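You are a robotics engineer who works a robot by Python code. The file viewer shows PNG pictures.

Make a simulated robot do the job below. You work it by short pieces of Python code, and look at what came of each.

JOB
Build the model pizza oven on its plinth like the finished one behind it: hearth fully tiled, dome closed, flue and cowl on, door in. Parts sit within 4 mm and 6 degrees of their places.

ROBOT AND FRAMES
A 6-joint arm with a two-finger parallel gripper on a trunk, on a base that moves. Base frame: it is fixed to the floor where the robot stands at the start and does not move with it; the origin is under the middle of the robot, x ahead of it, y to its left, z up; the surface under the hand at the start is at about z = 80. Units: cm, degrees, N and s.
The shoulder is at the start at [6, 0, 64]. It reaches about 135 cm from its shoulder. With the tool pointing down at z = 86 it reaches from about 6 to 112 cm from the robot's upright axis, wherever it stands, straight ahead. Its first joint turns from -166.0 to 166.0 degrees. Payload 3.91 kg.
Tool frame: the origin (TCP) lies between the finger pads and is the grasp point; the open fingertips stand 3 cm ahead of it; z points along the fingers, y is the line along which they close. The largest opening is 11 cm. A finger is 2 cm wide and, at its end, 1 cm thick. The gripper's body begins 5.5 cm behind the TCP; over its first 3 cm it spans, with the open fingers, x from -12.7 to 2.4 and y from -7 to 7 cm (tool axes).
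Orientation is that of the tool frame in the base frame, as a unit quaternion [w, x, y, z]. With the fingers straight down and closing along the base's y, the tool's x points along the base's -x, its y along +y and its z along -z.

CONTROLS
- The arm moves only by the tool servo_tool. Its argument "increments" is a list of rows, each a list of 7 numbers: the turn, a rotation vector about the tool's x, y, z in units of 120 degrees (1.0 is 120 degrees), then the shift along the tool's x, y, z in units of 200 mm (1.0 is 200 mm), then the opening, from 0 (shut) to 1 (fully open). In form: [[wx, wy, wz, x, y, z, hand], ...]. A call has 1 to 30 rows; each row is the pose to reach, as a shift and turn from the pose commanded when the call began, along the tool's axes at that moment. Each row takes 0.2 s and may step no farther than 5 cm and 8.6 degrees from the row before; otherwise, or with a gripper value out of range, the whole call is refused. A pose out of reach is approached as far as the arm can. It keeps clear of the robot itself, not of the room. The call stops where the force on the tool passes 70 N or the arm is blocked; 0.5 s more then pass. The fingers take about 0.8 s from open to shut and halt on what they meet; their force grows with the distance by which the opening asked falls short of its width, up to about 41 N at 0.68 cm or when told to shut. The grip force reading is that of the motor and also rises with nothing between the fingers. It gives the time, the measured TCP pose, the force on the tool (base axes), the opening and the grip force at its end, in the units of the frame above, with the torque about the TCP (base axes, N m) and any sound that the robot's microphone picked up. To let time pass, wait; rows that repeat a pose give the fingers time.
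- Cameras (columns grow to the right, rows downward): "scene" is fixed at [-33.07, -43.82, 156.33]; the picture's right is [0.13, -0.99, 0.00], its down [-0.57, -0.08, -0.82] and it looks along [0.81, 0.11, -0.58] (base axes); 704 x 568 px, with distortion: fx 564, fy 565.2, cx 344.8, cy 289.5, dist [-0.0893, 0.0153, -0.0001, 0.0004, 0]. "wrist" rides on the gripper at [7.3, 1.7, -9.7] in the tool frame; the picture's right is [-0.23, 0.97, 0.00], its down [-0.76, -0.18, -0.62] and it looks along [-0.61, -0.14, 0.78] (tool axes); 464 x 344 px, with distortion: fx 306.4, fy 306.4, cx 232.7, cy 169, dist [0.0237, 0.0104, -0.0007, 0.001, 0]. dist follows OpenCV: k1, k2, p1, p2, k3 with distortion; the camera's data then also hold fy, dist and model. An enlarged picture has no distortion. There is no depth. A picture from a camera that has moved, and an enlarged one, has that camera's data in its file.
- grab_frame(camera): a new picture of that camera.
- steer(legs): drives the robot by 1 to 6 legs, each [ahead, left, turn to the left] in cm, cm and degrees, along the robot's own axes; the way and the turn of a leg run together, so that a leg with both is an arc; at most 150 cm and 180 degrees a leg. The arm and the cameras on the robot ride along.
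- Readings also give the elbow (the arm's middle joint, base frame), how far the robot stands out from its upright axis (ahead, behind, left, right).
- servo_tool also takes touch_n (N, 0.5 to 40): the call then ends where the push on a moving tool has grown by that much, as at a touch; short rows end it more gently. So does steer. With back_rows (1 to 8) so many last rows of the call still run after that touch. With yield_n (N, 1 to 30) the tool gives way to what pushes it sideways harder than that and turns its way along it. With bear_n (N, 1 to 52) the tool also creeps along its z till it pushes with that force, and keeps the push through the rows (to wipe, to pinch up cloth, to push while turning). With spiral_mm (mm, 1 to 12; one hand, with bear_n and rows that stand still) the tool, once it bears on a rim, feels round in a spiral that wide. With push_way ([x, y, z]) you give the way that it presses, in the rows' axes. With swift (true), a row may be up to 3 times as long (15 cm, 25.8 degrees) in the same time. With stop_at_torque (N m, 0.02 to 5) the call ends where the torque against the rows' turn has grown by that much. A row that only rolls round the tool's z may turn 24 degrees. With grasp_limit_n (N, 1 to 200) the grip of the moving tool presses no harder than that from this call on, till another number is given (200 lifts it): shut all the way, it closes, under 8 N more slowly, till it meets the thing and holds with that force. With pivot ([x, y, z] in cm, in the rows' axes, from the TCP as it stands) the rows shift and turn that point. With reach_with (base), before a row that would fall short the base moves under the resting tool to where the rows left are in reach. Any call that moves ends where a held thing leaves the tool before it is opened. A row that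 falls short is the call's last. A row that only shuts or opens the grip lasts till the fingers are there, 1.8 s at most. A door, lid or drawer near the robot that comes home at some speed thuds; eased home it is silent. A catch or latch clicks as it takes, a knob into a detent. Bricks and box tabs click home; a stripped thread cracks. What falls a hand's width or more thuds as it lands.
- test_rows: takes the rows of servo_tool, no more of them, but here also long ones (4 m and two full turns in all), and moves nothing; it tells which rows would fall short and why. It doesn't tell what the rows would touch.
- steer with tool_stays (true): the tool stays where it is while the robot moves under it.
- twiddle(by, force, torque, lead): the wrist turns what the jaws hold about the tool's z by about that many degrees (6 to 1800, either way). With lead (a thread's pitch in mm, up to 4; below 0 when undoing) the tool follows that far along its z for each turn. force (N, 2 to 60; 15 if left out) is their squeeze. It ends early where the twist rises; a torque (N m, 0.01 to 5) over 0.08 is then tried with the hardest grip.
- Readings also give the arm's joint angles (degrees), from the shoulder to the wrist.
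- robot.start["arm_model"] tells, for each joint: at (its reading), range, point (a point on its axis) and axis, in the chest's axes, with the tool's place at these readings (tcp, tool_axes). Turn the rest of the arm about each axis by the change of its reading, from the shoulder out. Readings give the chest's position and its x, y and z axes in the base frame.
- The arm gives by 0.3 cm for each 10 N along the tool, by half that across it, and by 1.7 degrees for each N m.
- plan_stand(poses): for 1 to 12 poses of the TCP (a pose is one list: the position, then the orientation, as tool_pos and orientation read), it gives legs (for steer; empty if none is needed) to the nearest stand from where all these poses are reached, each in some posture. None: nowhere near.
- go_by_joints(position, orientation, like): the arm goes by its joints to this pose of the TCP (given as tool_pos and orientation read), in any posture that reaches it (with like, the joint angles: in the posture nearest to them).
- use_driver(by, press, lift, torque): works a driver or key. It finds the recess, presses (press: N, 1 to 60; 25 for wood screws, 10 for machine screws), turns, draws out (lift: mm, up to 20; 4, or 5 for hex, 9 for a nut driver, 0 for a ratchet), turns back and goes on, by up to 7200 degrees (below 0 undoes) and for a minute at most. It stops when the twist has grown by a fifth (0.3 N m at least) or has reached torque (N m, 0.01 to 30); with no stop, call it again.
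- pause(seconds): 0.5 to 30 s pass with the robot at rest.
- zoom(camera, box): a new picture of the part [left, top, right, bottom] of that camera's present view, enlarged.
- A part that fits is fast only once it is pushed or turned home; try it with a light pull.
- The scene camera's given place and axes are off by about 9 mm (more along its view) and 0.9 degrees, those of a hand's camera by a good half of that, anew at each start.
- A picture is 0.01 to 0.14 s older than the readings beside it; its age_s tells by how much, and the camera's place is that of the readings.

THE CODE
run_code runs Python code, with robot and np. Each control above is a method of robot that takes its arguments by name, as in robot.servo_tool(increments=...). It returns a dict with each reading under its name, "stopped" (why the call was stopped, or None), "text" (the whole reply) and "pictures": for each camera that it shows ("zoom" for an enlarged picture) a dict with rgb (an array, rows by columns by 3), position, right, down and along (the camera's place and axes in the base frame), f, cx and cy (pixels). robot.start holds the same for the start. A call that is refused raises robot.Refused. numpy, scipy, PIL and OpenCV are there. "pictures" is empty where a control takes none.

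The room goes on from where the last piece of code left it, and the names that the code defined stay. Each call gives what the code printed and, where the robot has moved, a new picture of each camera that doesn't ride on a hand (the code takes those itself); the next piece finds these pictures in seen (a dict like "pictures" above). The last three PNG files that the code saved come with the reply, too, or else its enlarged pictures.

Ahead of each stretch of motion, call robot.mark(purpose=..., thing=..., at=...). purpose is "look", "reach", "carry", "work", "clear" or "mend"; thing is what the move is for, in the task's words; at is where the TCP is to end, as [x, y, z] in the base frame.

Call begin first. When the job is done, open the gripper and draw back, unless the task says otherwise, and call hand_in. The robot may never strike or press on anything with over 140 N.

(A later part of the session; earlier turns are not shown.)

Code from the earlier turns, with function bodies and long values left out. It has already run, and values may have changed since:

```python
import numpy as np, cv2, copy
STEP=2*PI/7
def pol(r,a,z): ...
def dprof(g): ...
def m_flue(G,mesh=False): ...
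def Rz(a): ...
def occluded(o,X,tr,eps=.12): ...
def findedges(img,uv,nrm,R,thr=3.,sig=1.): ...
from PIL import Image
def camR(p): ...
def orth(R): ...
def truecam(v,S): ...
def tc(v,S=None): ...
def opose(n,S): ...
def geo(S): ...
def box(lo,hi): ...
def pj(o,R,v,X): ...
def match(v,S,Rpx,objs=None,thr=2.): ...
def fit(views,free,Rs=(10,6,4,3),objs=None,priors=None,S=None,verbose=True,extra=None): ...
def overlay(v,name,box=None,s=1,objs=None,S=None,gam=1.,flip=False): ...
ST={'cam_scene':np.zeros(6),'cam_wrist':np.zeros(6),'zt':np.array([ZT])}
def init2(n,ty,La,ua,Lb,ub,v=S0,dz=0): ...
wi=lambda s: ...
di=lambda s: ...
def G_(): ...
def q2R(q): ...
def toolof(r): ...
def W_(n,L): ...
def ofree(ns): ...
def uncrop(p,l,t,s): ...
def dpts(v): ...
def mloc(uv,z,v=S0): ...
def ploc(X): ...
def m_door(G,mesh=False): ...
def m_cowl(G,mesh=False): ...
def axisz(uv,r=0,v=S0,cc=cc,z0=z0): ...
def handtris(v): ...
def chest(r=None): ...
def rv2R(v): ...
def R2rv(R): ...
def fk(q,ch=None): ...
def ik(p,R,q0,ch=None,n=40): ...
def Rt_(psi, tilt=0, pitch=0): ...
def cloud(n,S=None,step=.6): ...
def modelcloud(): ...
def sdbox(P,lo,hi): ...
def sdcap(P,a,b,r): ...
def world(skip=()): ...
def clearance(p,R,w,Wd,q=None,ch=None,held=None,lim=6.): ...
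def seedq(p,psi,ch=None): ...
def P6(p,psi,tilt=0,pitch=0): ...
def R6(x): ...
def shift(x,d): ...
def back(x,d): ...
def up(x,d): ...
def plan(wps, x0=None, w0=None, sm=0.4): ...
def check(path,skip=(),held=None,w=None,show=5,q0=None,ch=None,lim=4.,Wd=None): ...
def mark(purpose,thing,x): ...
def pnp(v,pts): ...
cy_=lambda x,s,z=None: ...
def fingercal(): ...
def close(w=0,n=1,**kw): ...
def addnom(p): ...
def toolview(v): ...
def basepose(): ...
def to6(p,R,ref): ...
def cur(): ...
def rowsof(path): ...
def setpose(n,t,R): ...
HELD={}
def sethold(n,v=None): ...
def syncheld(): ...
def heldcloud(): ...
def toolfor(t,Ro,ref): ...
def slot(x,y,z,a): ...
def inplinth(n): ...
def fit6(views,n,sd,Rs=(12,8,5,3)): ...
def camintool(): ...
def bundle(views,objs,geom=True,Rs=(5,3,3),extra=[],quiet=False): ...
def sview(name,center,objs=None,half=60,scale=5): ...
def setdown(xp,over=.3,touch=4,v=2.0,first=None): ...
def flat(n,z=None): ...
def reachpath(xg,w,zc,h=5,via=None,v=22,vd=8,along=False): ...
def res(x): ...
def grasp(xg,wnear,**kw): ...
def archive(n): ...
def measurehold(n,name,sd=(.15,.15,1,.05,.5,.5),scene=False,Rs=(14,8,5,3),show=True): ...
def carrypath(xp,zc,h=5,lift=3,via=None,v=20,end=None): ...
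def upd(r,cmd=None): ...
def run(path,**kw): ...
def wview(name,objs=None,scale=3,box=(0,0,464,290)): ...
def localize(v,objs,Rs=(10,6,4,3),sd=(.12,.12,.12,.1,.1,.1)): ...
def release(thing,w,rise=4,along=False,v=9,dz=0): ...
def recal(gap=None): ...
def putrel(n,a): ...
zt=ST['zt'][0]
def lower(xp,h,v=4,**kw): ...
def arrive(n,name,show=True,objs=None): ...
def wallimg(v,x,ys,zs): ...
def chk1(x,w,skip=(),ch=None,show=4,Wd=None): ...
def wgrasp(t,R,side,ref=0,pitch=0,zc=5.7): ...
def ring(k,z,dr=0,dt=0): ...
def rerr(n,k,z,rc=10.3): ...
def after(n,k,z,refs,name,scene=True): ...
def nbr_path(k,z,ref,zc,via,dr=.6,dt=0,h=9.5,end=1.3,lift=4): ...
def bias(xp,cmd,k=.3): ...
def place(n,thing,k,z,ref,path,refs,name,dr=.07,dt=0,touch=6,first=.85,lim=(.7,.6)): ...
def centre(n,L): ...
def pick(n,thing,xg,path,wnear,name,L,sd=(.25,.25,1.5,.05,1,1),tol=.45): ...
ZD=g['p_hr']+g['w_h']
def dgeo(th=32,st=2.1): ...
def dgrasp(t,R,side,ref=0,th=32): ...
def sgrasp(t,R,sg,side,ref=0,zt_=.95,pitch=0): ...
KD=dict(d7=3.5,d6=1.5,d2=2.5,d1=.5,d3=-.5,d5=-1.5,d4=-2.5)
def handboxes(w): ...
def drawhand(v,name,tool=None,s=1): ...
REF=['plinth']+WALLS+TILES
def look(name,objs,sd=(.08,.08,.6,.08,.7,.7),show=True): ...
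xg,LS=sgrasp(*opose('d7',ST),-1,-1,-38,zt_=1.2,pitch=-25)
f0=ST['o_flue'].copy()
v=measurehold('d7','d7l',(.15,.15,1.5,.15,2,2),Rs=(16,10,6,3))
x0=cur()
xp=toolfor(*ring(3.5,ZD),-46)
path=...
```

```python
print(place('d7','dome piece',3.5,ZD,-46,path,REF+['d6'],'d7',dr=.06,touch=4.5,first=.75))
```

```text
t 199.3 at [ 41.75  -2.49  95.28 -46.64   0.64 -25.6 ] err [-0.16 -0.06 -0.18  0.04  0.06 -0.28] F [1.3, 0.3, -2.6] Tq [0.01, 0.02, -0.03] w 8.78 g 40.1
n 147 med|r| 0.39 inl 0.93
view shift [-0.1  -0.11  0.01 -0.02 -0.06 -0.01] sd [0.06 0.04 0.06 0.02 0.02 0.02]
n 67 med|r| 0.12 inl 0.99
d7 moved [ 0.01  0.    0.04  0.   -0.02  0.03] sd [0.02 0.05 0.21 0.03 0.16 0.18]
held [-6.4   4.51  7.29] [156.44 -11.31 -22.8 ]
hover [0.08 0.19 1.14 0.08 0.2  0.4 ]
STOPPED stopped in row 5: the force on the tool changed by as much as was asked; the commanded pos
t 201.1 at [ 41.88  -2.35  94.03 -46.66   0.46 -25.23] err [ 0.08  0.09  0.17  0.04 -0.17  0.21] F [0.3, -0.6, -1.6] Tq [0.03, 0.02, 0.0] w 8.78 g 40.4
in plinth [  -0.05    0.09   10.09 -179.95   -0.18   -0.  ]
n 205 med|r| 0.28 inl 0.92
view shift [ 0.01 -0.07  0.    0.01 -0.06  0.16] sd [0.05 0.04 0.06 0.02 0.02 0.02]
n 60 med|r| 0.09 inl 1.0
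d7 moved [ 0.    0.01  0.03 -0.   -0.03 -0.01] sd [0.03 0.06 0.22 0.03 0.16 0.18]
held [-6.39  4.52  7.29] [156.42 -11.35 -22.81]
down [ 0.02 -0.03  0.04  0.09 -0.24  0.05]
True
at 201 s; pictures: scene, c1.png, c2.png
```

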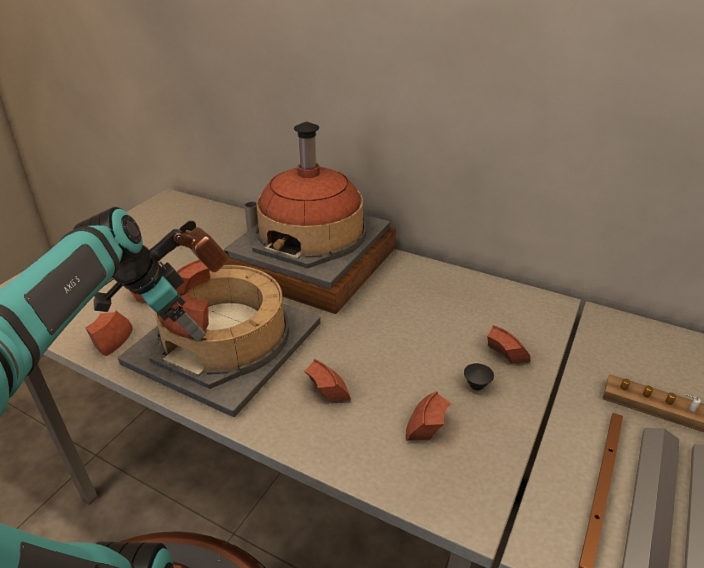

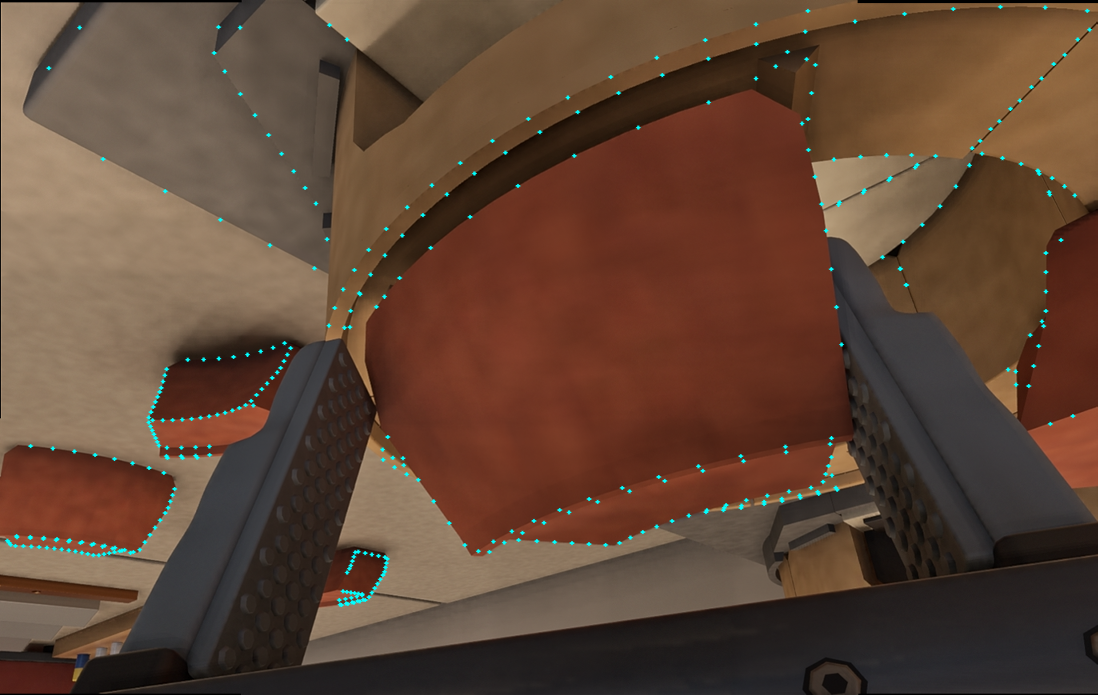

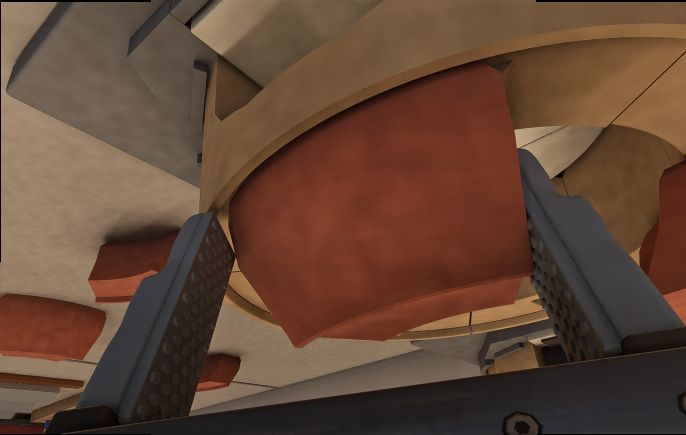

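```python
r=release('dome piece',10.6,5.5);v=after('d7',3.5,ZD,REF+['d6'],'d7e');flat('d7',ZD)
LD,WD,info=dgeo(32,1.85);print(LD,WD)
LC=LD+3*np.array([np.sin(np.radians(32)),0,-np.cos(np.radians(32))])
xg=dgrasp(*opose('d2',ST),-1,-16);xa=back(xg,5.5);print(xg)
path=plan([(P6([40,-11,zt+21],-42,-4,-21),7,20),(P6([34,-42,zt+16],-22,-27,-4),5.2,22),(up(xa,1),5.2,16),(back(xg,2),5.1,10),(xg,5.0,6)]);check(path,show=8)
```

```text
t 203.4 at [ 41.9   -2.35  99.57 -46.63   0.48 -25.22] err [ 0.01  0.05 -0.12  0.02  0.08  0.05] F [1.0, 0.0, 0.3] Tq [-0.01, -0.02, 0.0] w 10.59 g 0.1
n 355 med|r| 0.29 inl 0.97
view shift [ 0.04 -0.06 -0.   -0.09 -0.06  0.02] sd [0.05 0.05 0.05 0.02 0.03 0.02]
n 124 med|r| 0.14 inl 0.96
d7 moved [-0.02 -0.03 -0.22  0.   -0.04  0.02] sd [0.02 0.03 0.18 0.03 0.2  0.22]
placed [ 0.03 -0.03 -0.   -0.13 -0.04  0.02]
[6.88 0.   5.66] 3.377969364925547
[ 33.54 -49.31  85.7  -15.77 -32.     0.  ]
rows 19 ikerr 0.01 jmargin [ 95.  53.  23. 141.  18. 116.] | f-/d2 0.75@15, F-/d2 0.78@18, f+/d2 0.81@18, f-/table 1.23@18, F+/d2 1.4@18, f+/d7 1.72@0, F-/table 2.81@18, F+/d7 3.4@0
at 203 s; pictures: scene, c1.png
```

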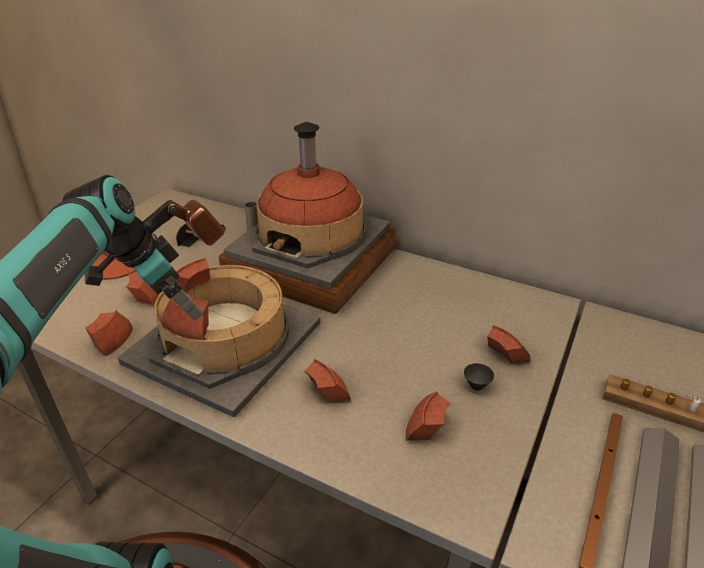

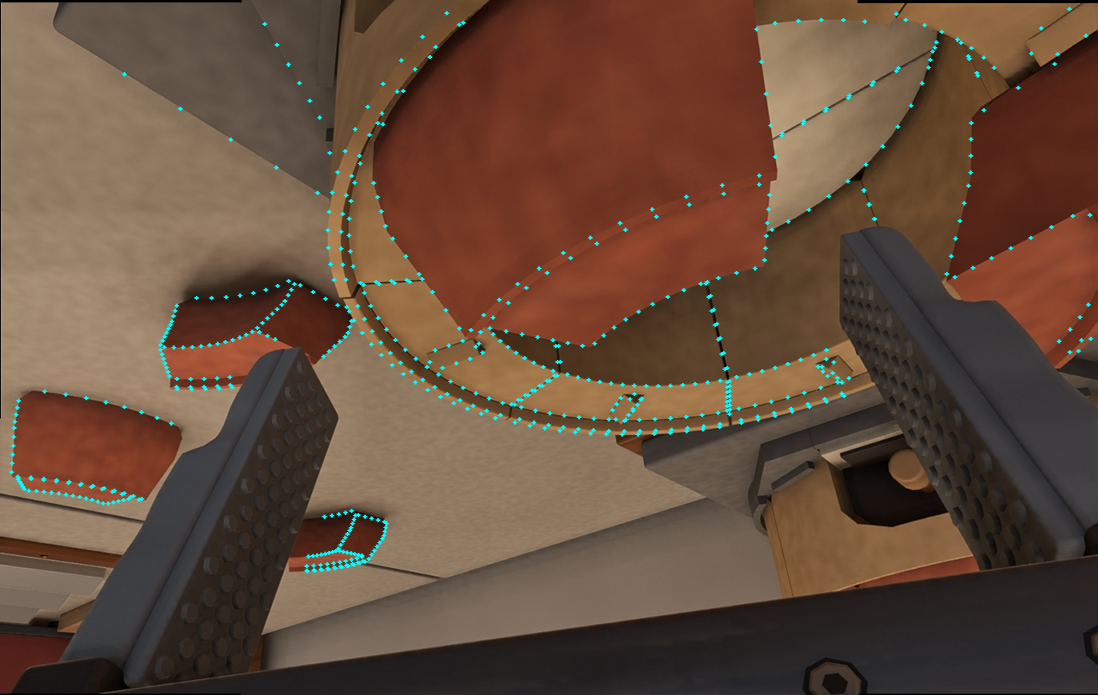

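```python
path=plan([(P6([40,-11,zt+21.5],-42,-4,-21),7.5,20),(P6([34,-42,zt+16],-22,-27,-4),5.8,22),(up(xa,.6),5.8,16),(back(xg,2),5.6,10),(xg,5.4,6)]);check(path,show=6)
ok=pick('d2','dome piece',xg,path,4.3,'d2',None,sd=(.3,.3,2,.2,1.5,2.5))
```

```text
rows 19 ikerr 0.01 jmargin [ 95.  53.  23. 141.  19. 116.] | F-/d2 0.98@18, f-/d2 0.99@18, f+/d2 1.01@18, f-/table 1.12@18, F+/d2 1.54@18, f+/d7 1.76@0
t 208.9 at [ 33.54 -49.18  85.8  -15.8  -32.06   0.05] err [ 0.    0.13  0.1  -0.03 -0.06  0.05] F [0.2, 0.1, -0.1] Tq [0.02, -0.03, 0.0] w 5.42 g 0.0
n 81 med|r| 0.18 inl 0.95
view shift [ 0.01  0.02 -0.01  0.05 -0.   -0.01] sd [0.09 0.09 0.08 0.02 0.02 0.03]
off [ 0.05  0.13  0.09 -0.06 -0.06  0.08]
t 210.2 at [ 33.43 -49.28  85.61 -15.83 -32.07  -0.01] err [-0.12  0.04 -0.08 -0.06 -0.07 -0.01] F [0.0, -0.6, 1.4] Tq [0.07, -0.08, -0.02] w 3.53 g 40.7 mean force: [0.78, -0.42, 0.22]
n 78 med|r| 0.12 inl 0.96
d2 moved [-0.07  0.18 -0.14  0.01 -0.06  0.15] sd [0.03 0.02 0.17 0.05 0.19 0.26]
held [-0.02 -8.66  1.14] [-89.96  -0.08  32.22]
at 210 s; pictures: scene, c2.png, c1.png
```

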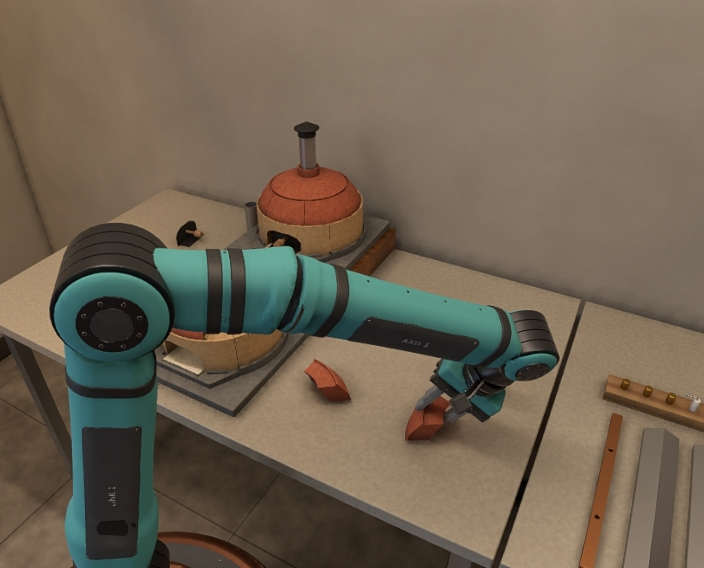

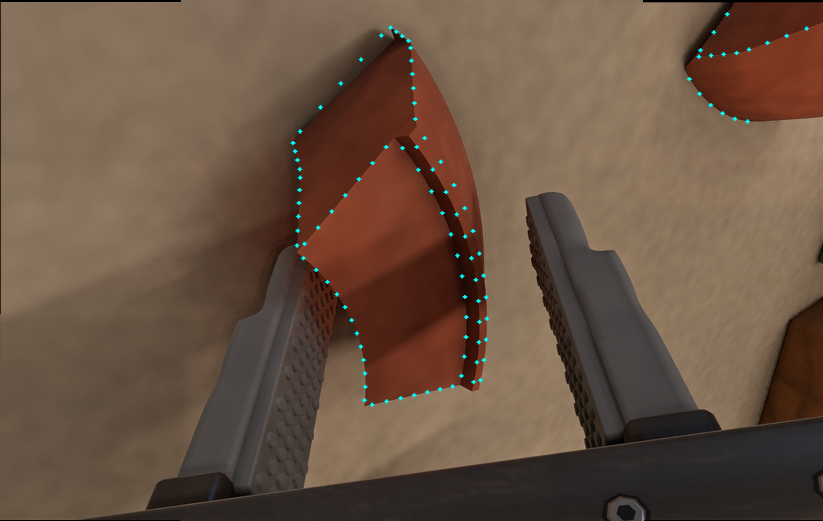

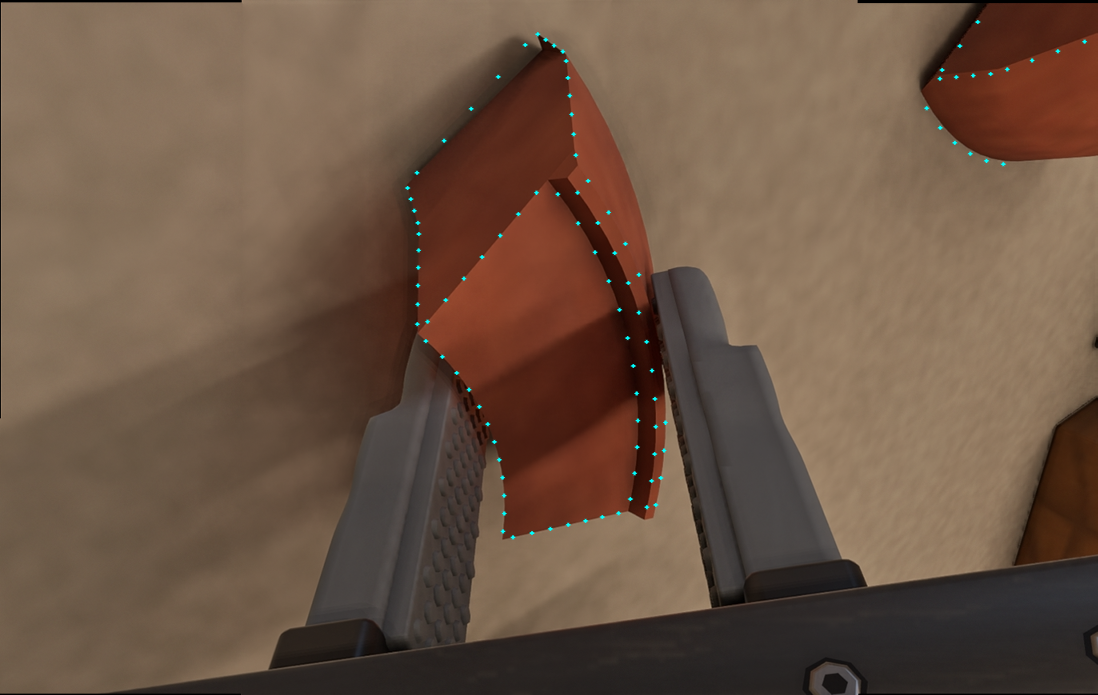

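```python
xp=toolfor(*ring(2.5,ZD),18);mark('carry','dome piece',xp)
r=run(plan([(up(cur(),2),0,6)],sm=.2));syncheld()
v=measurehold('d2','d2l',(.2,.2,1.5,.2,2,3),Rs=(16,10,6,3))
x0=cur();xp=toolfor(*ring(2.5,ZD,1.1,0),18);xs=toolfor(*ring(2.5,ZD,1.6,0),18)
path=plan([(up(x0,3.5),0,12),(P6([36,-40,zt+17],-12,-32),0,18),(P6([43,-19,zt+23.5],3,-32),0,20),(shift(up(xs,7.8),[0,-2,0]),0,20),(up(xs,4),0,12),(up(xp,1.2),0,6)]);check(path,skip=['d2'],held=heldcloud(),w=3.5,show=8)
```

```text
t 211.3 at [ 33.41 -49.21  87.56 -15.86 -31.9    0.08] err [-0.01  0.07 -0.05 -0.02  0.17  0.09] F [-1.0, -0.4, -2.9] Tq [-0.02, 0.03, -0.01] w 3.53 g 41.4
n 78 med|r| 0.13 inl 0.97
d2 moved [-0.   -0.    0.   -0.    0.    0.01] sd [0.03 0.02 0.17 0.05 0.19 0.26]
held [-0.02 -8.66  1.14] [-89.96  -0.08  32.23]
rows 22 ikerr 0.01 jmargin [ 96.  71.  32. 136.  11. 117.] | held/d7 0.4@17, held/d6 0.58@21, held/arch 0.7@21, held/w1 0.7@21, F-/d7 1.36@21, f-/d7 1.6@21, F-/d6 1.61@21, f-/d6 1.84@21
at 211 s; pictures: scene, c1.png
```

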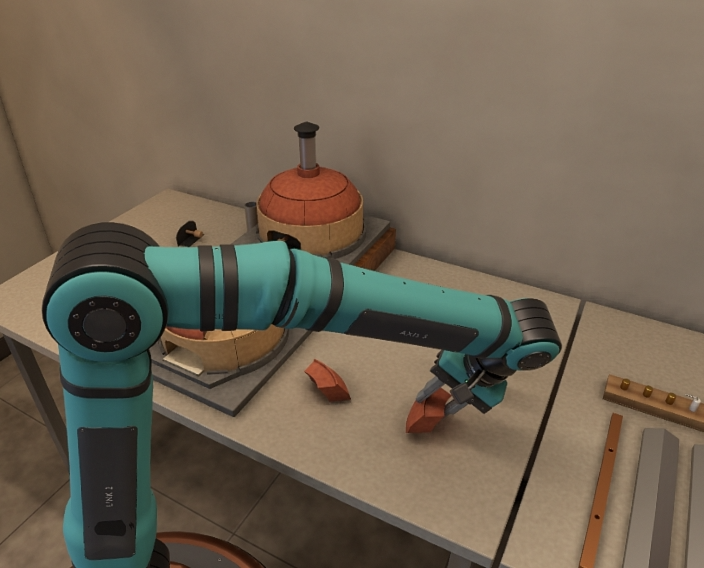

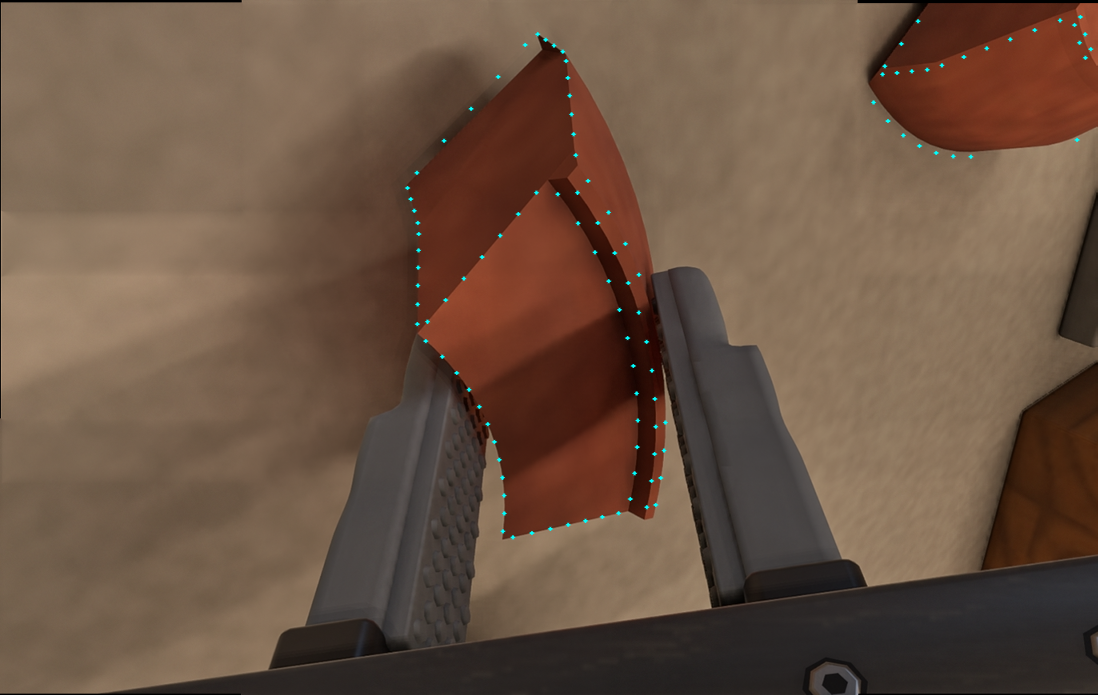

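```python
xp=toolfor(*ring(2.5,ZD,1.0,-.05),18);xs=toolfor(*ring(2.5,ZD,2.4,0),18)
path=plan([(up(x0,3.5),0,12),(P6([36,-40,zt+17],-12,-32),0,18),(P6([43,-19,zt+23.5],3,-32),0,20),(up(xs,7.8),0,19),(up(xs,3.5),0,10),(up(xp,1.2),0,5)]);check(path,skip=['d2'],held=heldcloud(),w=3.5,show=8)
```

```text
rows 24 ikerr 0.01 jmargin [ 96.  70.  32. 136.  11. 117.] | held/d7 0.47@23, held/d6 0.49@23, held/w1 0.7@23, held/arch 0.7@23, F-/d7 1.41@23, F-/d6 1.56@23, f-/d7 1.61@23, f-/d6 1.76@23
at 211 s; pictures: none, as the robot has not moved
```

```python
DOMES=['d6','d7']
r=run(path);v=look('d2c',REF+DOMES);print(rerr('d2',2.5,ZD))
def gaps(n,nbs):
    # distances of the end faces to the neighbours' end faces, at four corners
    g=geo(ST);A=STEP/2-g['d_gap'];out={}
    for m,sg in nbs:
        t,R=opose(m,ST);nn=R@np.array([np.sin(-sg*A)*-1,np.cos(sg*A),0])*sg
        out[m]=np.array([-(W_(n,pol(r,sg*A,z))-t)@nn for r,z in((g['d_bi'],.6),(g['d_bo'],.6),(g['d_ti'],4.5),(g['d_to'],4.9))]).round(2)
    return out
print(gaps('d2',[('d6',-1),('d7',1)]))
```

```text
t 216.5 at [ 48.92   1.49  97.04  17.73 -32.3    0.01] err [-0.   -0.02 -0.   -0.16 -0.07 -0.05] F [0.4, 1.1, -2.8] Tq [-0.02, -0.03, 0.05] w 3.53 g 41.0
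n 147 med|r| 0.4 inl 0.97
view shift [ 0.01 -0.02 -0.04  0.12 -0.01  0.05] sd [0.07 0.05 0.06 0.01 0.02 0.03]
n 70 med|r| 0.17 inl 1.0
d2 moved [-0.01 -0.   -0.08 -0.   -0.   -0.06] sd [0.02 0.03 0.16 0.04 0.19 0.25]
held [-0.01 -8.66  1.14] [-89.89  -0.13  32.17]
[ 0.94 -0.18  1.27 -0.31 -0.07 -0.14]
{'d6': array([0.35, 0.34, 0.36, 0.35]), 'd7': array([0.56, 0.57, 0.54, 0.56])}
at 217 s; pictures: scene, c1.png
```

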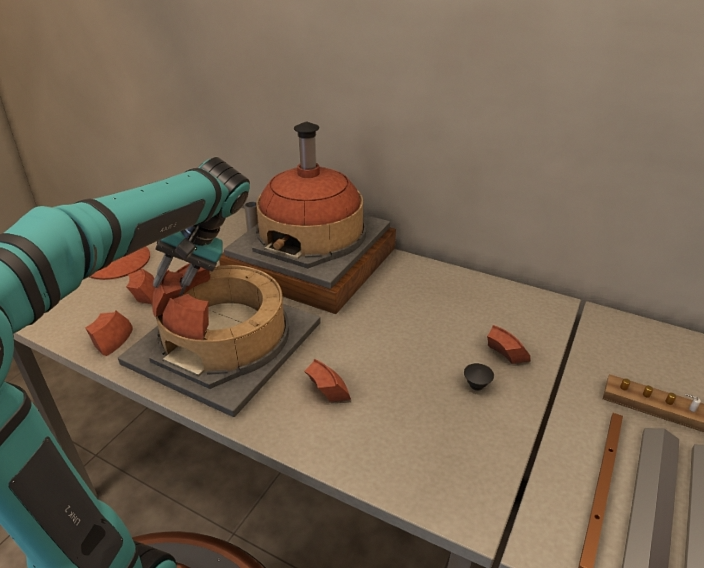

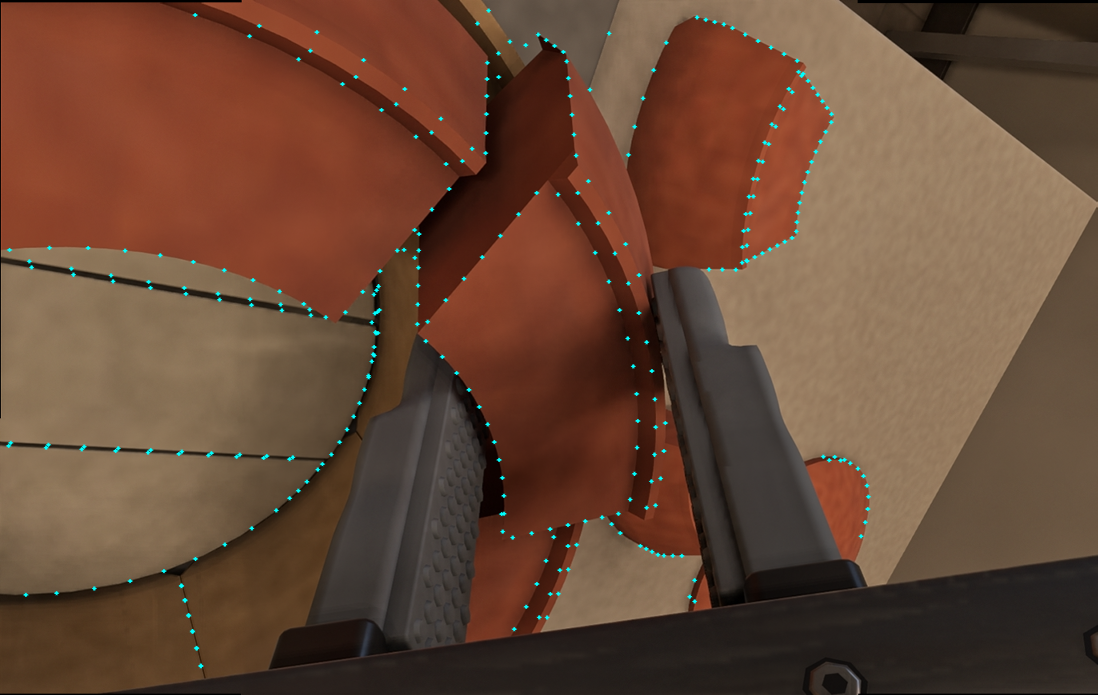

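```python
def seat(n,k,ref,cmd,dr=.13,dt=0,touch=4.5):
    a=bias(toolfor(*ring(k,ZD+.65,dr+.1,dt),ref),cmd);b=bias(toolfor(*ring(k,ZD,dr,dt),ref),cmd)
    r=run(plan([(a,0,2.2),(b,0,1.8),(up(b,-.3),0,1.8)],sm=.2),touch_n=touch)
    v=look(n+'d',REF+DOMES,show=False);print('down',rerr(n,k,ZD));Image.fromarray(v['rgb'][::2,::2]).save('c2.png')
seat('d2',2.5,18,path[-1],dt=-.06);print(gaps('d2',[('d6',-1),('d7',1)]))
```

```text
STOPPED stopped in row 6: the force on the tool changed by as much as was asked; the commanded pos
t 218.3 at [ 49.18   0.59  95.95  18.17 -32.27   0.18] err [-0.06 -0.09  0.41  0.25 -0.08  0.14] F [0.0, -0.9, -3.6] Tq [-0.05, 0.0, -0.04] w 3.53 g 40.9
n 134 med|r| 0.34 inl 0.98
view shift [-0.03 -0.08 -0.05  0.13  0.06  0.01] sd [0.08 0.05 0.06 0.01 0.02 0.02]
n 59 med|r| 0.13 inl 1.0
d2 moved [ 0.   -0.    0.01  0.   -0.01  0.  ] sd [0.02 0.03 0.2  0.05 0.25 0.27]
held [-0.01 -8.66  1.14] [-89.91  -0.13  32.18]
down [ 0.05 -0.15  0.13  0.22  0.02 -0.04]
{'d6': array([-0.02,  0.01, -0.03, -0.01]), 'd7': array([0.16, 0.14, 0.17, 0.15])}
at 218 s; pictures: scene, c2.png
```

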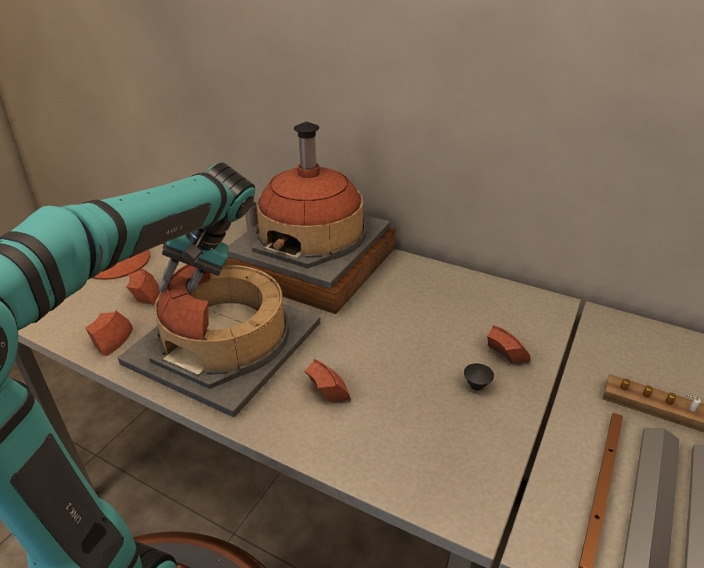

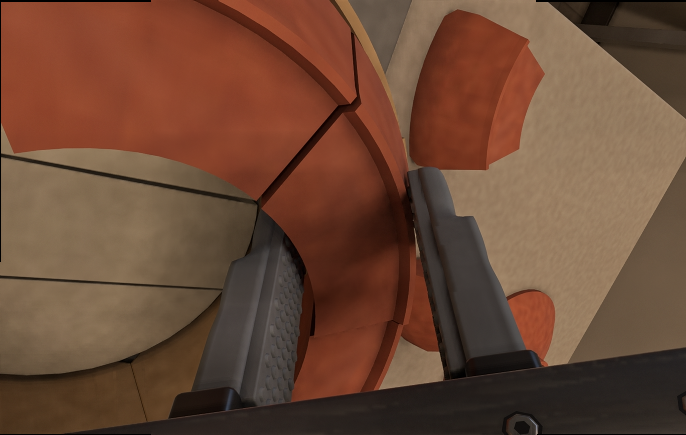

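```python
def nudge(n,k,ref,dr,dt,touch=4.5,lift=.03):
    b=toolfor(*ring(k,ZD,dr,dt),ref);b[3:]=cur()[3:];h=rerr(n,k,ZD)[2]+lift
    r=run(np.array([np.r_[up(b,z),0] for z in(h,h*.6,0,-.12,-.24,-.34)]),touch_n=touch)
    v=look(n+'f',REF+DOMES,show=False);print('down',rerr(n,k,ZD));Image.fromarray(v['rgb'][::2,::2]).save('c2.png')
nudge('d2',2.5,18,.1,0.0);print(gaps('d2',[('d6',-1),('d7',1)]))
```

```text
STOPPED stopped in row 5: the force on the tool changed by as much as was asked; the commanded pos
t 219.9 at [ 49.04   0.6   95.92  18.24 -31.94   0.03] err [-0.11 -0.05  0.42  0.08  0.29 -0.06] F [0.9, -1.7, -2.7] Tq [-0.14, -0.08, 0.02] w 3.53 g 40.7
n 136 med|r| 0.52 inl 0.93
view shift [-0.01 -0.09  0.14  0.06 -0.02  0.01] sd [0.08 0.05 0.07 0.01 0.03 0.02]
n 63 med|r| 0.12 inl 0.98
d2 moved [-0.   -0.01 -0.01  0.01  0.01 -0.  ] sd [0.02 0.03 0.18 0.05 0.24 0.26]
held [-0.   -8.66  1.13] [-89.9   -0.12  32.17]
down [ 0.04  0.09  0.1   0.39 -0.1   0.28]
{'d6': array([0.19, 0.22, 0.18, 0.22]), 'd7': array([-0.06, -0.09, -0.04, -0.07])}
at 220 s; pictures: scene, c2.png
```

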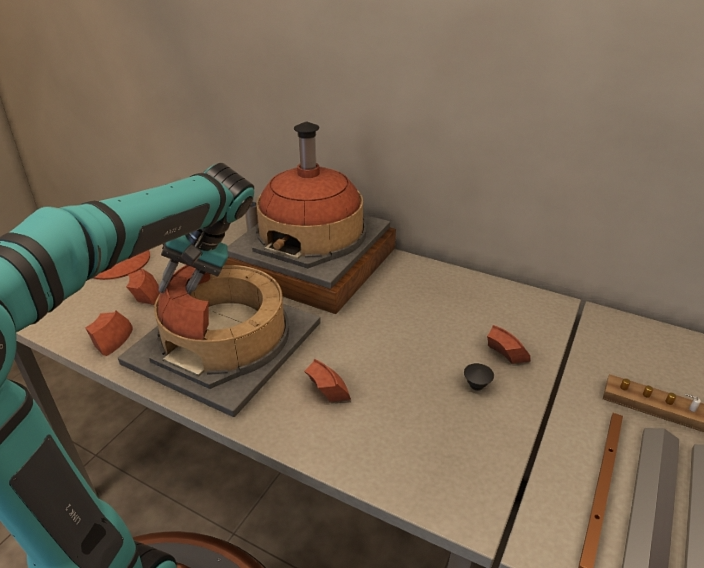

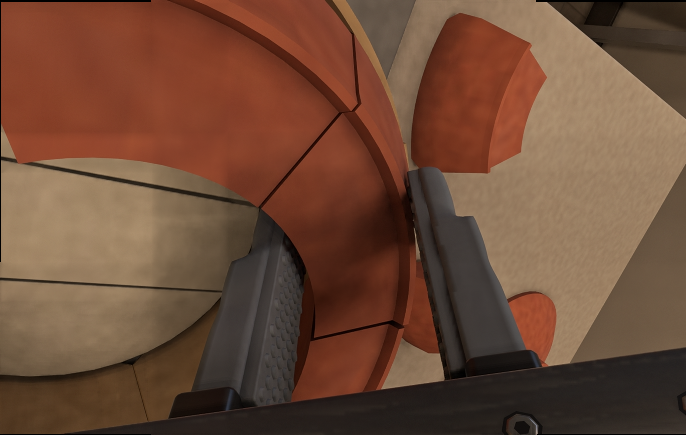

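```python
def dcheck(names,v):
    s=sview('s',W_('plinth',(0,0,12)),half=65,scale=6)
    for n in names:
        if len(ST['o_'+n])==4: ST['o_'+n]=np.r_[ST['o_'+n],0,0]
    fit([v,s],[('o_'+n,None) for n in names],Rs=(6,4,3),objs=names,priors={'o_'+n:(ST['o_'+n].copy(),np.array([.15,.15,1,.15,.7,.7])) for n in names})
    for n in names: print(n,rerr(n,KD[n],ZD))
    return s
r=release('dome piece',5.0,5,along=True)
flat('d2',ZD);HELD.clear();v=wview('d2e');localize(v,REF);DOMES.append('d2');s=dcheck(DOMES,v);overlay(v,'c1',[0,0,1400,900],.8)
for n in DOMES: flat(n,ZD)
xg=dgrasp(*opose('d1',ST),-1,-139);xa=back(xg,5.5);print(xg);chk1(xg,5.4,['d1'],show=6)
for th in(28,):
    x=dgrasp(*opose('d1',ST),1,41);chk1(x,5.4,['d1'],show=6)
```

```text
t 222.3 at [ 49.88  -1.87 100.16  18.29 -31.88   0.1 ] err [-0.05  0.04 -0.02 -0.13  0.02  0.16] F [-0.7, 1.3, 0.3] Tq [-0.01, 0.0, 0.01] w 4.95 g 0.0
n 152 med|r| 0.53 inl 0.93
view shift [ 0.02 -0.04 -0.01 -0.03  0.05  0.14] sd [0.09 0.1  0.08 0.04 0.05 0.03]
n 402 med|r| 0.23 inl 0.96
d6 [ 0.09 -0.11  0.04  0.01 -0.19 -0.15]
d7 [ 0.08  0.03  0.03  0.43  0.01 -0.06]
d2 [ 0.11  0.08  0.06  0.85 -0.57 -0.14]
[  39.33  -27.83   85.7  -138.99  -32.      0.  ]
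rows 1 ikerr 0.01 jmargin [127.  60.  10. 153.  79.  63.] | f-/table 1.12@0, cam/w5 1.47@0, F-/table 2.7@0, brk/w5 3.95@0
rows 1 ikerr 0.01 jmargin [127.  60.  10. 153.  79. 101.] | over/w5 -1.94@0, f+/table 1.12@0, over/w4 1.35@0, over/arch 2.05@0, F+/table 2.7@0, over/d7 3.8@0
at 222 s; pictures: scene, c1.png
```

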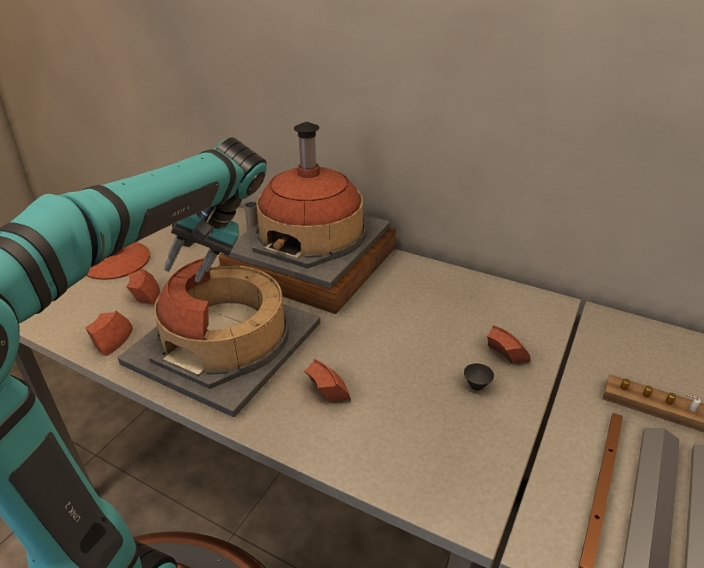

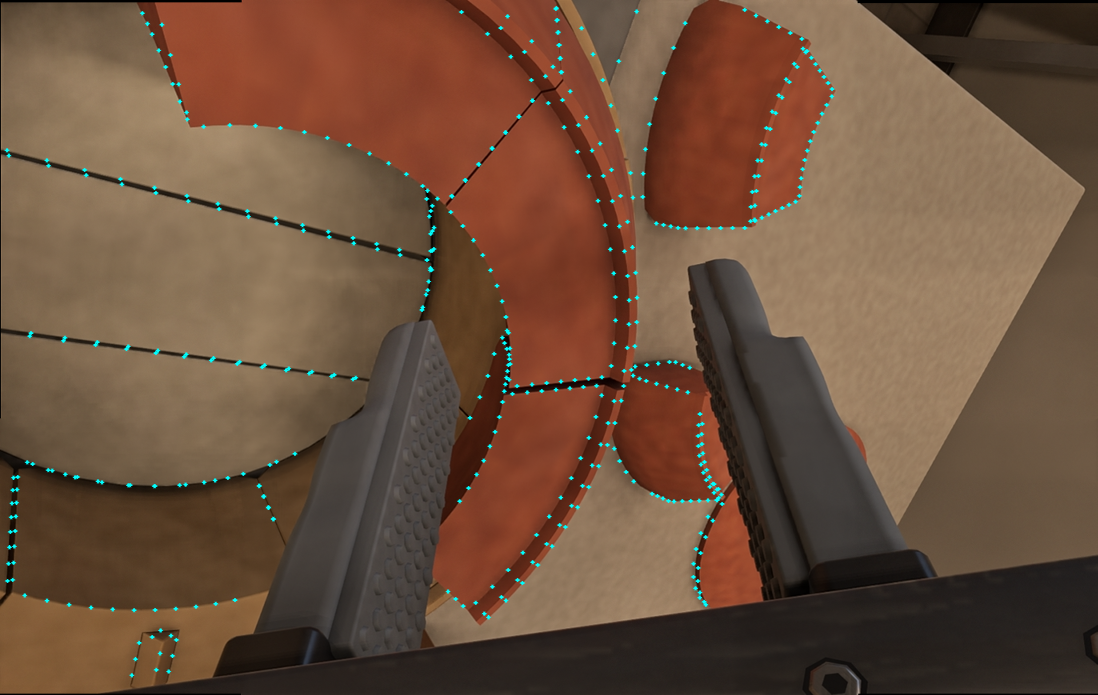

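```python
path=plan([(P6([48,-9,zt+23],-12,-32),5.6,20),(P6([39,-25,zt+20],-115,-32),5.8,20),(up(xa,1.5),5.8,14),(xa,5.8,12),(back(xg,2),5.6,10),(xg,5.4,6)]);check(path,show=8)
```

```text
rows 26 ikerr 0.01 jmargin [123.  55.  10. 132.  18.  63.] | F-/d1 0.98@25, f-/d1 0.99@25, f+/d1 1.01@25, f-/table 1.12@25, cam/w5 1.47@25, F+/d1 1.54@25, F-/table 2.7@25, f-/d2 2.84@0
at 222 s; pictures: none, as the robot has not moved
```

```python
tr=robot.test_rows(increments=rowsof(path))['text'];print(tr)
if tr.startswith('every row'):
    ok=pick('d1','dome piece',xg,path,4.4,'d1',None,sd=(.3,.3,2,.2,1.5,2.5))
    x0=cur();xp=toolfor(*ring(.5,ZD,.45,-.35),-85);xs=toolfor(*ring(.5,ZD,.5,-2.5),-85)
    path=plan([(up(x0,4),0,10),(P6([42,-28,zt+16],-134,-32),0,16),(P6([51,-17,zt+20],-105,-32),0,18),(up(xs,3),0,14),(up(xp,1.2),0,6)]);check(path,skip=['d1'],held=heldcloud(),w=3.5,show=8)
```

```text
every row is in reach
t 229.0 at [  39.25  -27.78   85.54 -139.4   -31.9     0.3 ] err [-0.07  0.05 -0.15 -0.41  0.1   0.3 ] F [0.1, -0.1, 0.3] Tq [0.03, 0.01, -0.01] w 5.48 g 0.0
n 85 med|r| 0.32 inl 0.95
view shift [ 0.02 -0.04 -0.05 -0.13 -0.09 -0.07] sd [0.09 0.08 0.08 0.02 0.02 0.02]
off [-0.2  -0.03 -0.22 -0.49  0.09  0.36]
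t 230.5 at [  39.3   -27.76   85.73 -138.74  -31.98   -0.32] err [-0.03  0.07  0.03  0.25  0.02 -0.32] F [0.7, 0.0, -0.5] Tq [0.01, -0.08, 0.02] w 3.53 g 41.0 mean force: [-0.08, 0.0, -0.05]
n 85 med|r| 0.11 inl 0.99
d1 moved [ 0.07  0.02 -0.    0.22  0.02  0.7 ] sd [0.01 0.04 0.16 0.05 0.19 0.26]
held [ 0.07 -8.64  1.05] [-89.77   0.21  32.68]
rows 17 ikerr 0.01 jmargin [128.  59.  11. 153.  66.  62.] | held/d6 0.46@16, held/w2 0.69@16, held/w3 0.7@16, F-/d6 1.78@16, f-/d6 1.87@16, cam/w5 1.94@0, f-/table 2.15@0, held/w4 2.44@7
at 231 s; pictures: scene, c2.png, c1.png
```

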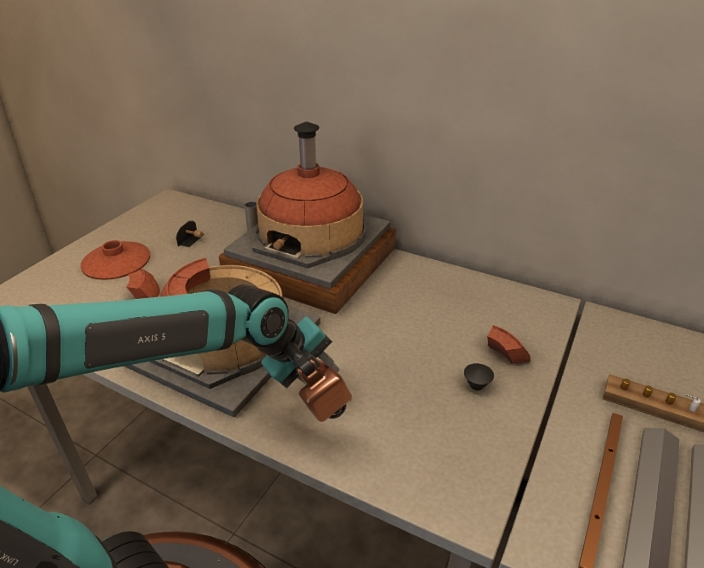

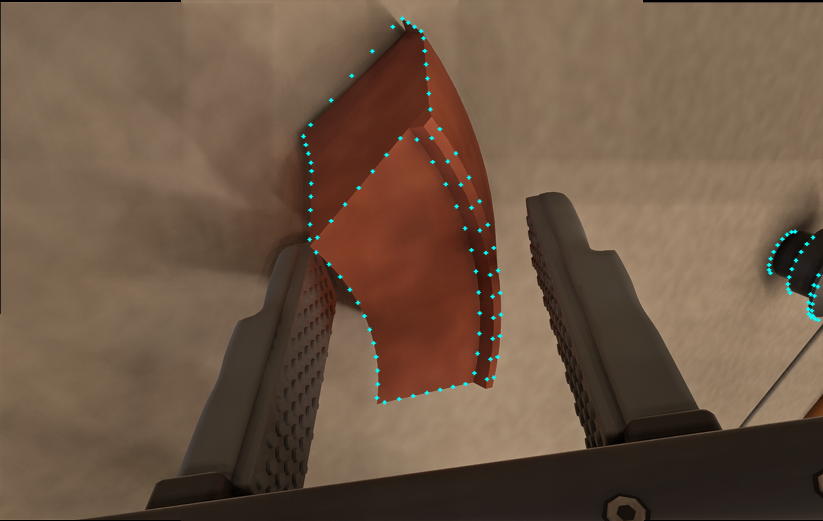

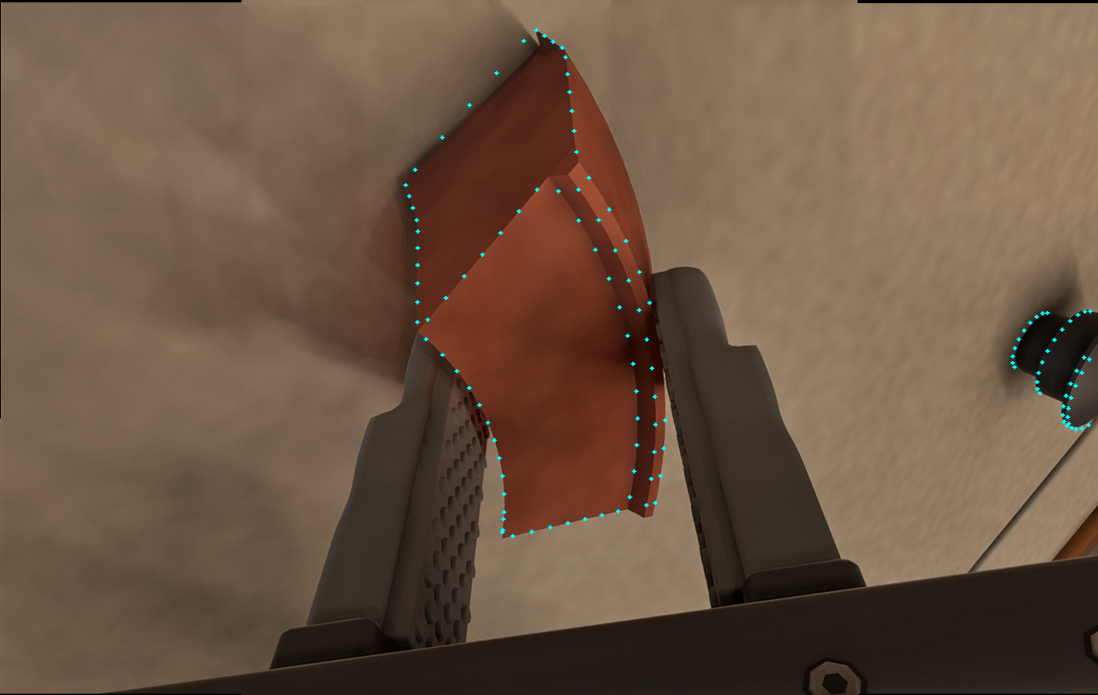

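```python
mark('carry','dome piece',xp);r=run(path);v=look('d1c',REF+DOMES);e=rerr('d1',.5,ZD);print(e,gaps('d1',[('d6',1)]))
if not r['stopped'] and np.abs(e[3:]).max()<1.5 and abs(e[0]-.45)<.35 and abs(e[1]+.35)<.35:
    seat('d1',.5,-85,path[-1],dt=-.05);print(gaps('d1',[('d6',1)]))
```

```text
t 234.5 at [ 58.47  -5.7   96.99 -84.84 -32.78  -0.53] err [ 0.04 -0.1  -0.02 -0.1  -0.1  -0.18] F [-0.7, -0.4, -2.0] Tq [0.02, 0.02, 0.01] w 3.52 g 40.9
n 167 med|r| 0.64 inl 0.89
view shift [-0.07 -0.02 -0.03  0.05 -0.03  0.05] sd [0.05 0.07 0.06 0.02 0.01 0.03]
n 74 med|r| 0.15 inl 1.0
d1 moved [-0.01  0.   -0.03  0.01 -0.05  0.02] sd [0.02 0.02 0.16 0.04 0.19 0.24]
held [ 0.07 -8.64  1.04] [-89.77   0.15  32.7 ]
[ 0.53 -0.54  1.25 -0.26 -0.27 -0.1 ] {'d6': array([0.66, 0.68, 0.63, 0.64])}
STOPPED stopped in row 6: the force on the tool changed by as much as was asked; the commanded pos
t 236.1 at [ 58.18  -5.38  96.22 -84.59 -32.86  -0.22] err [ 0.07 -0.01  0.71  0.18 -0.13  0.15] F [-1.2, 0.1, -1.9] Tq [0.07, 0.1, 0.0] w 3.52 g 40.9
n 175 med|r| 0.5 inl 0.93
view shift [-0.05  0.06  0.06  0.06  0.    0.05] sd [0.05 0.06 0.06 0.02 0.01 0.02]
n 69 med|r| 0.19 inl 0.99
d1 moved [ 0.    0.   -0.02 -0.   -0.04 -0.02] sd [0.03 0.02 0.16 0.05 0.2  0.26]
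held [ 0.07 -8.64  1.04] [-89.78   0.1   32.68]
down [ 0.29 -0.1   0.47  0.23 -0.02 -0.12]
{'d6': array([0.17, 0.16, 0.17, 0.16])}
at 236 s; pictures: scene, c1.png, c2.png
```

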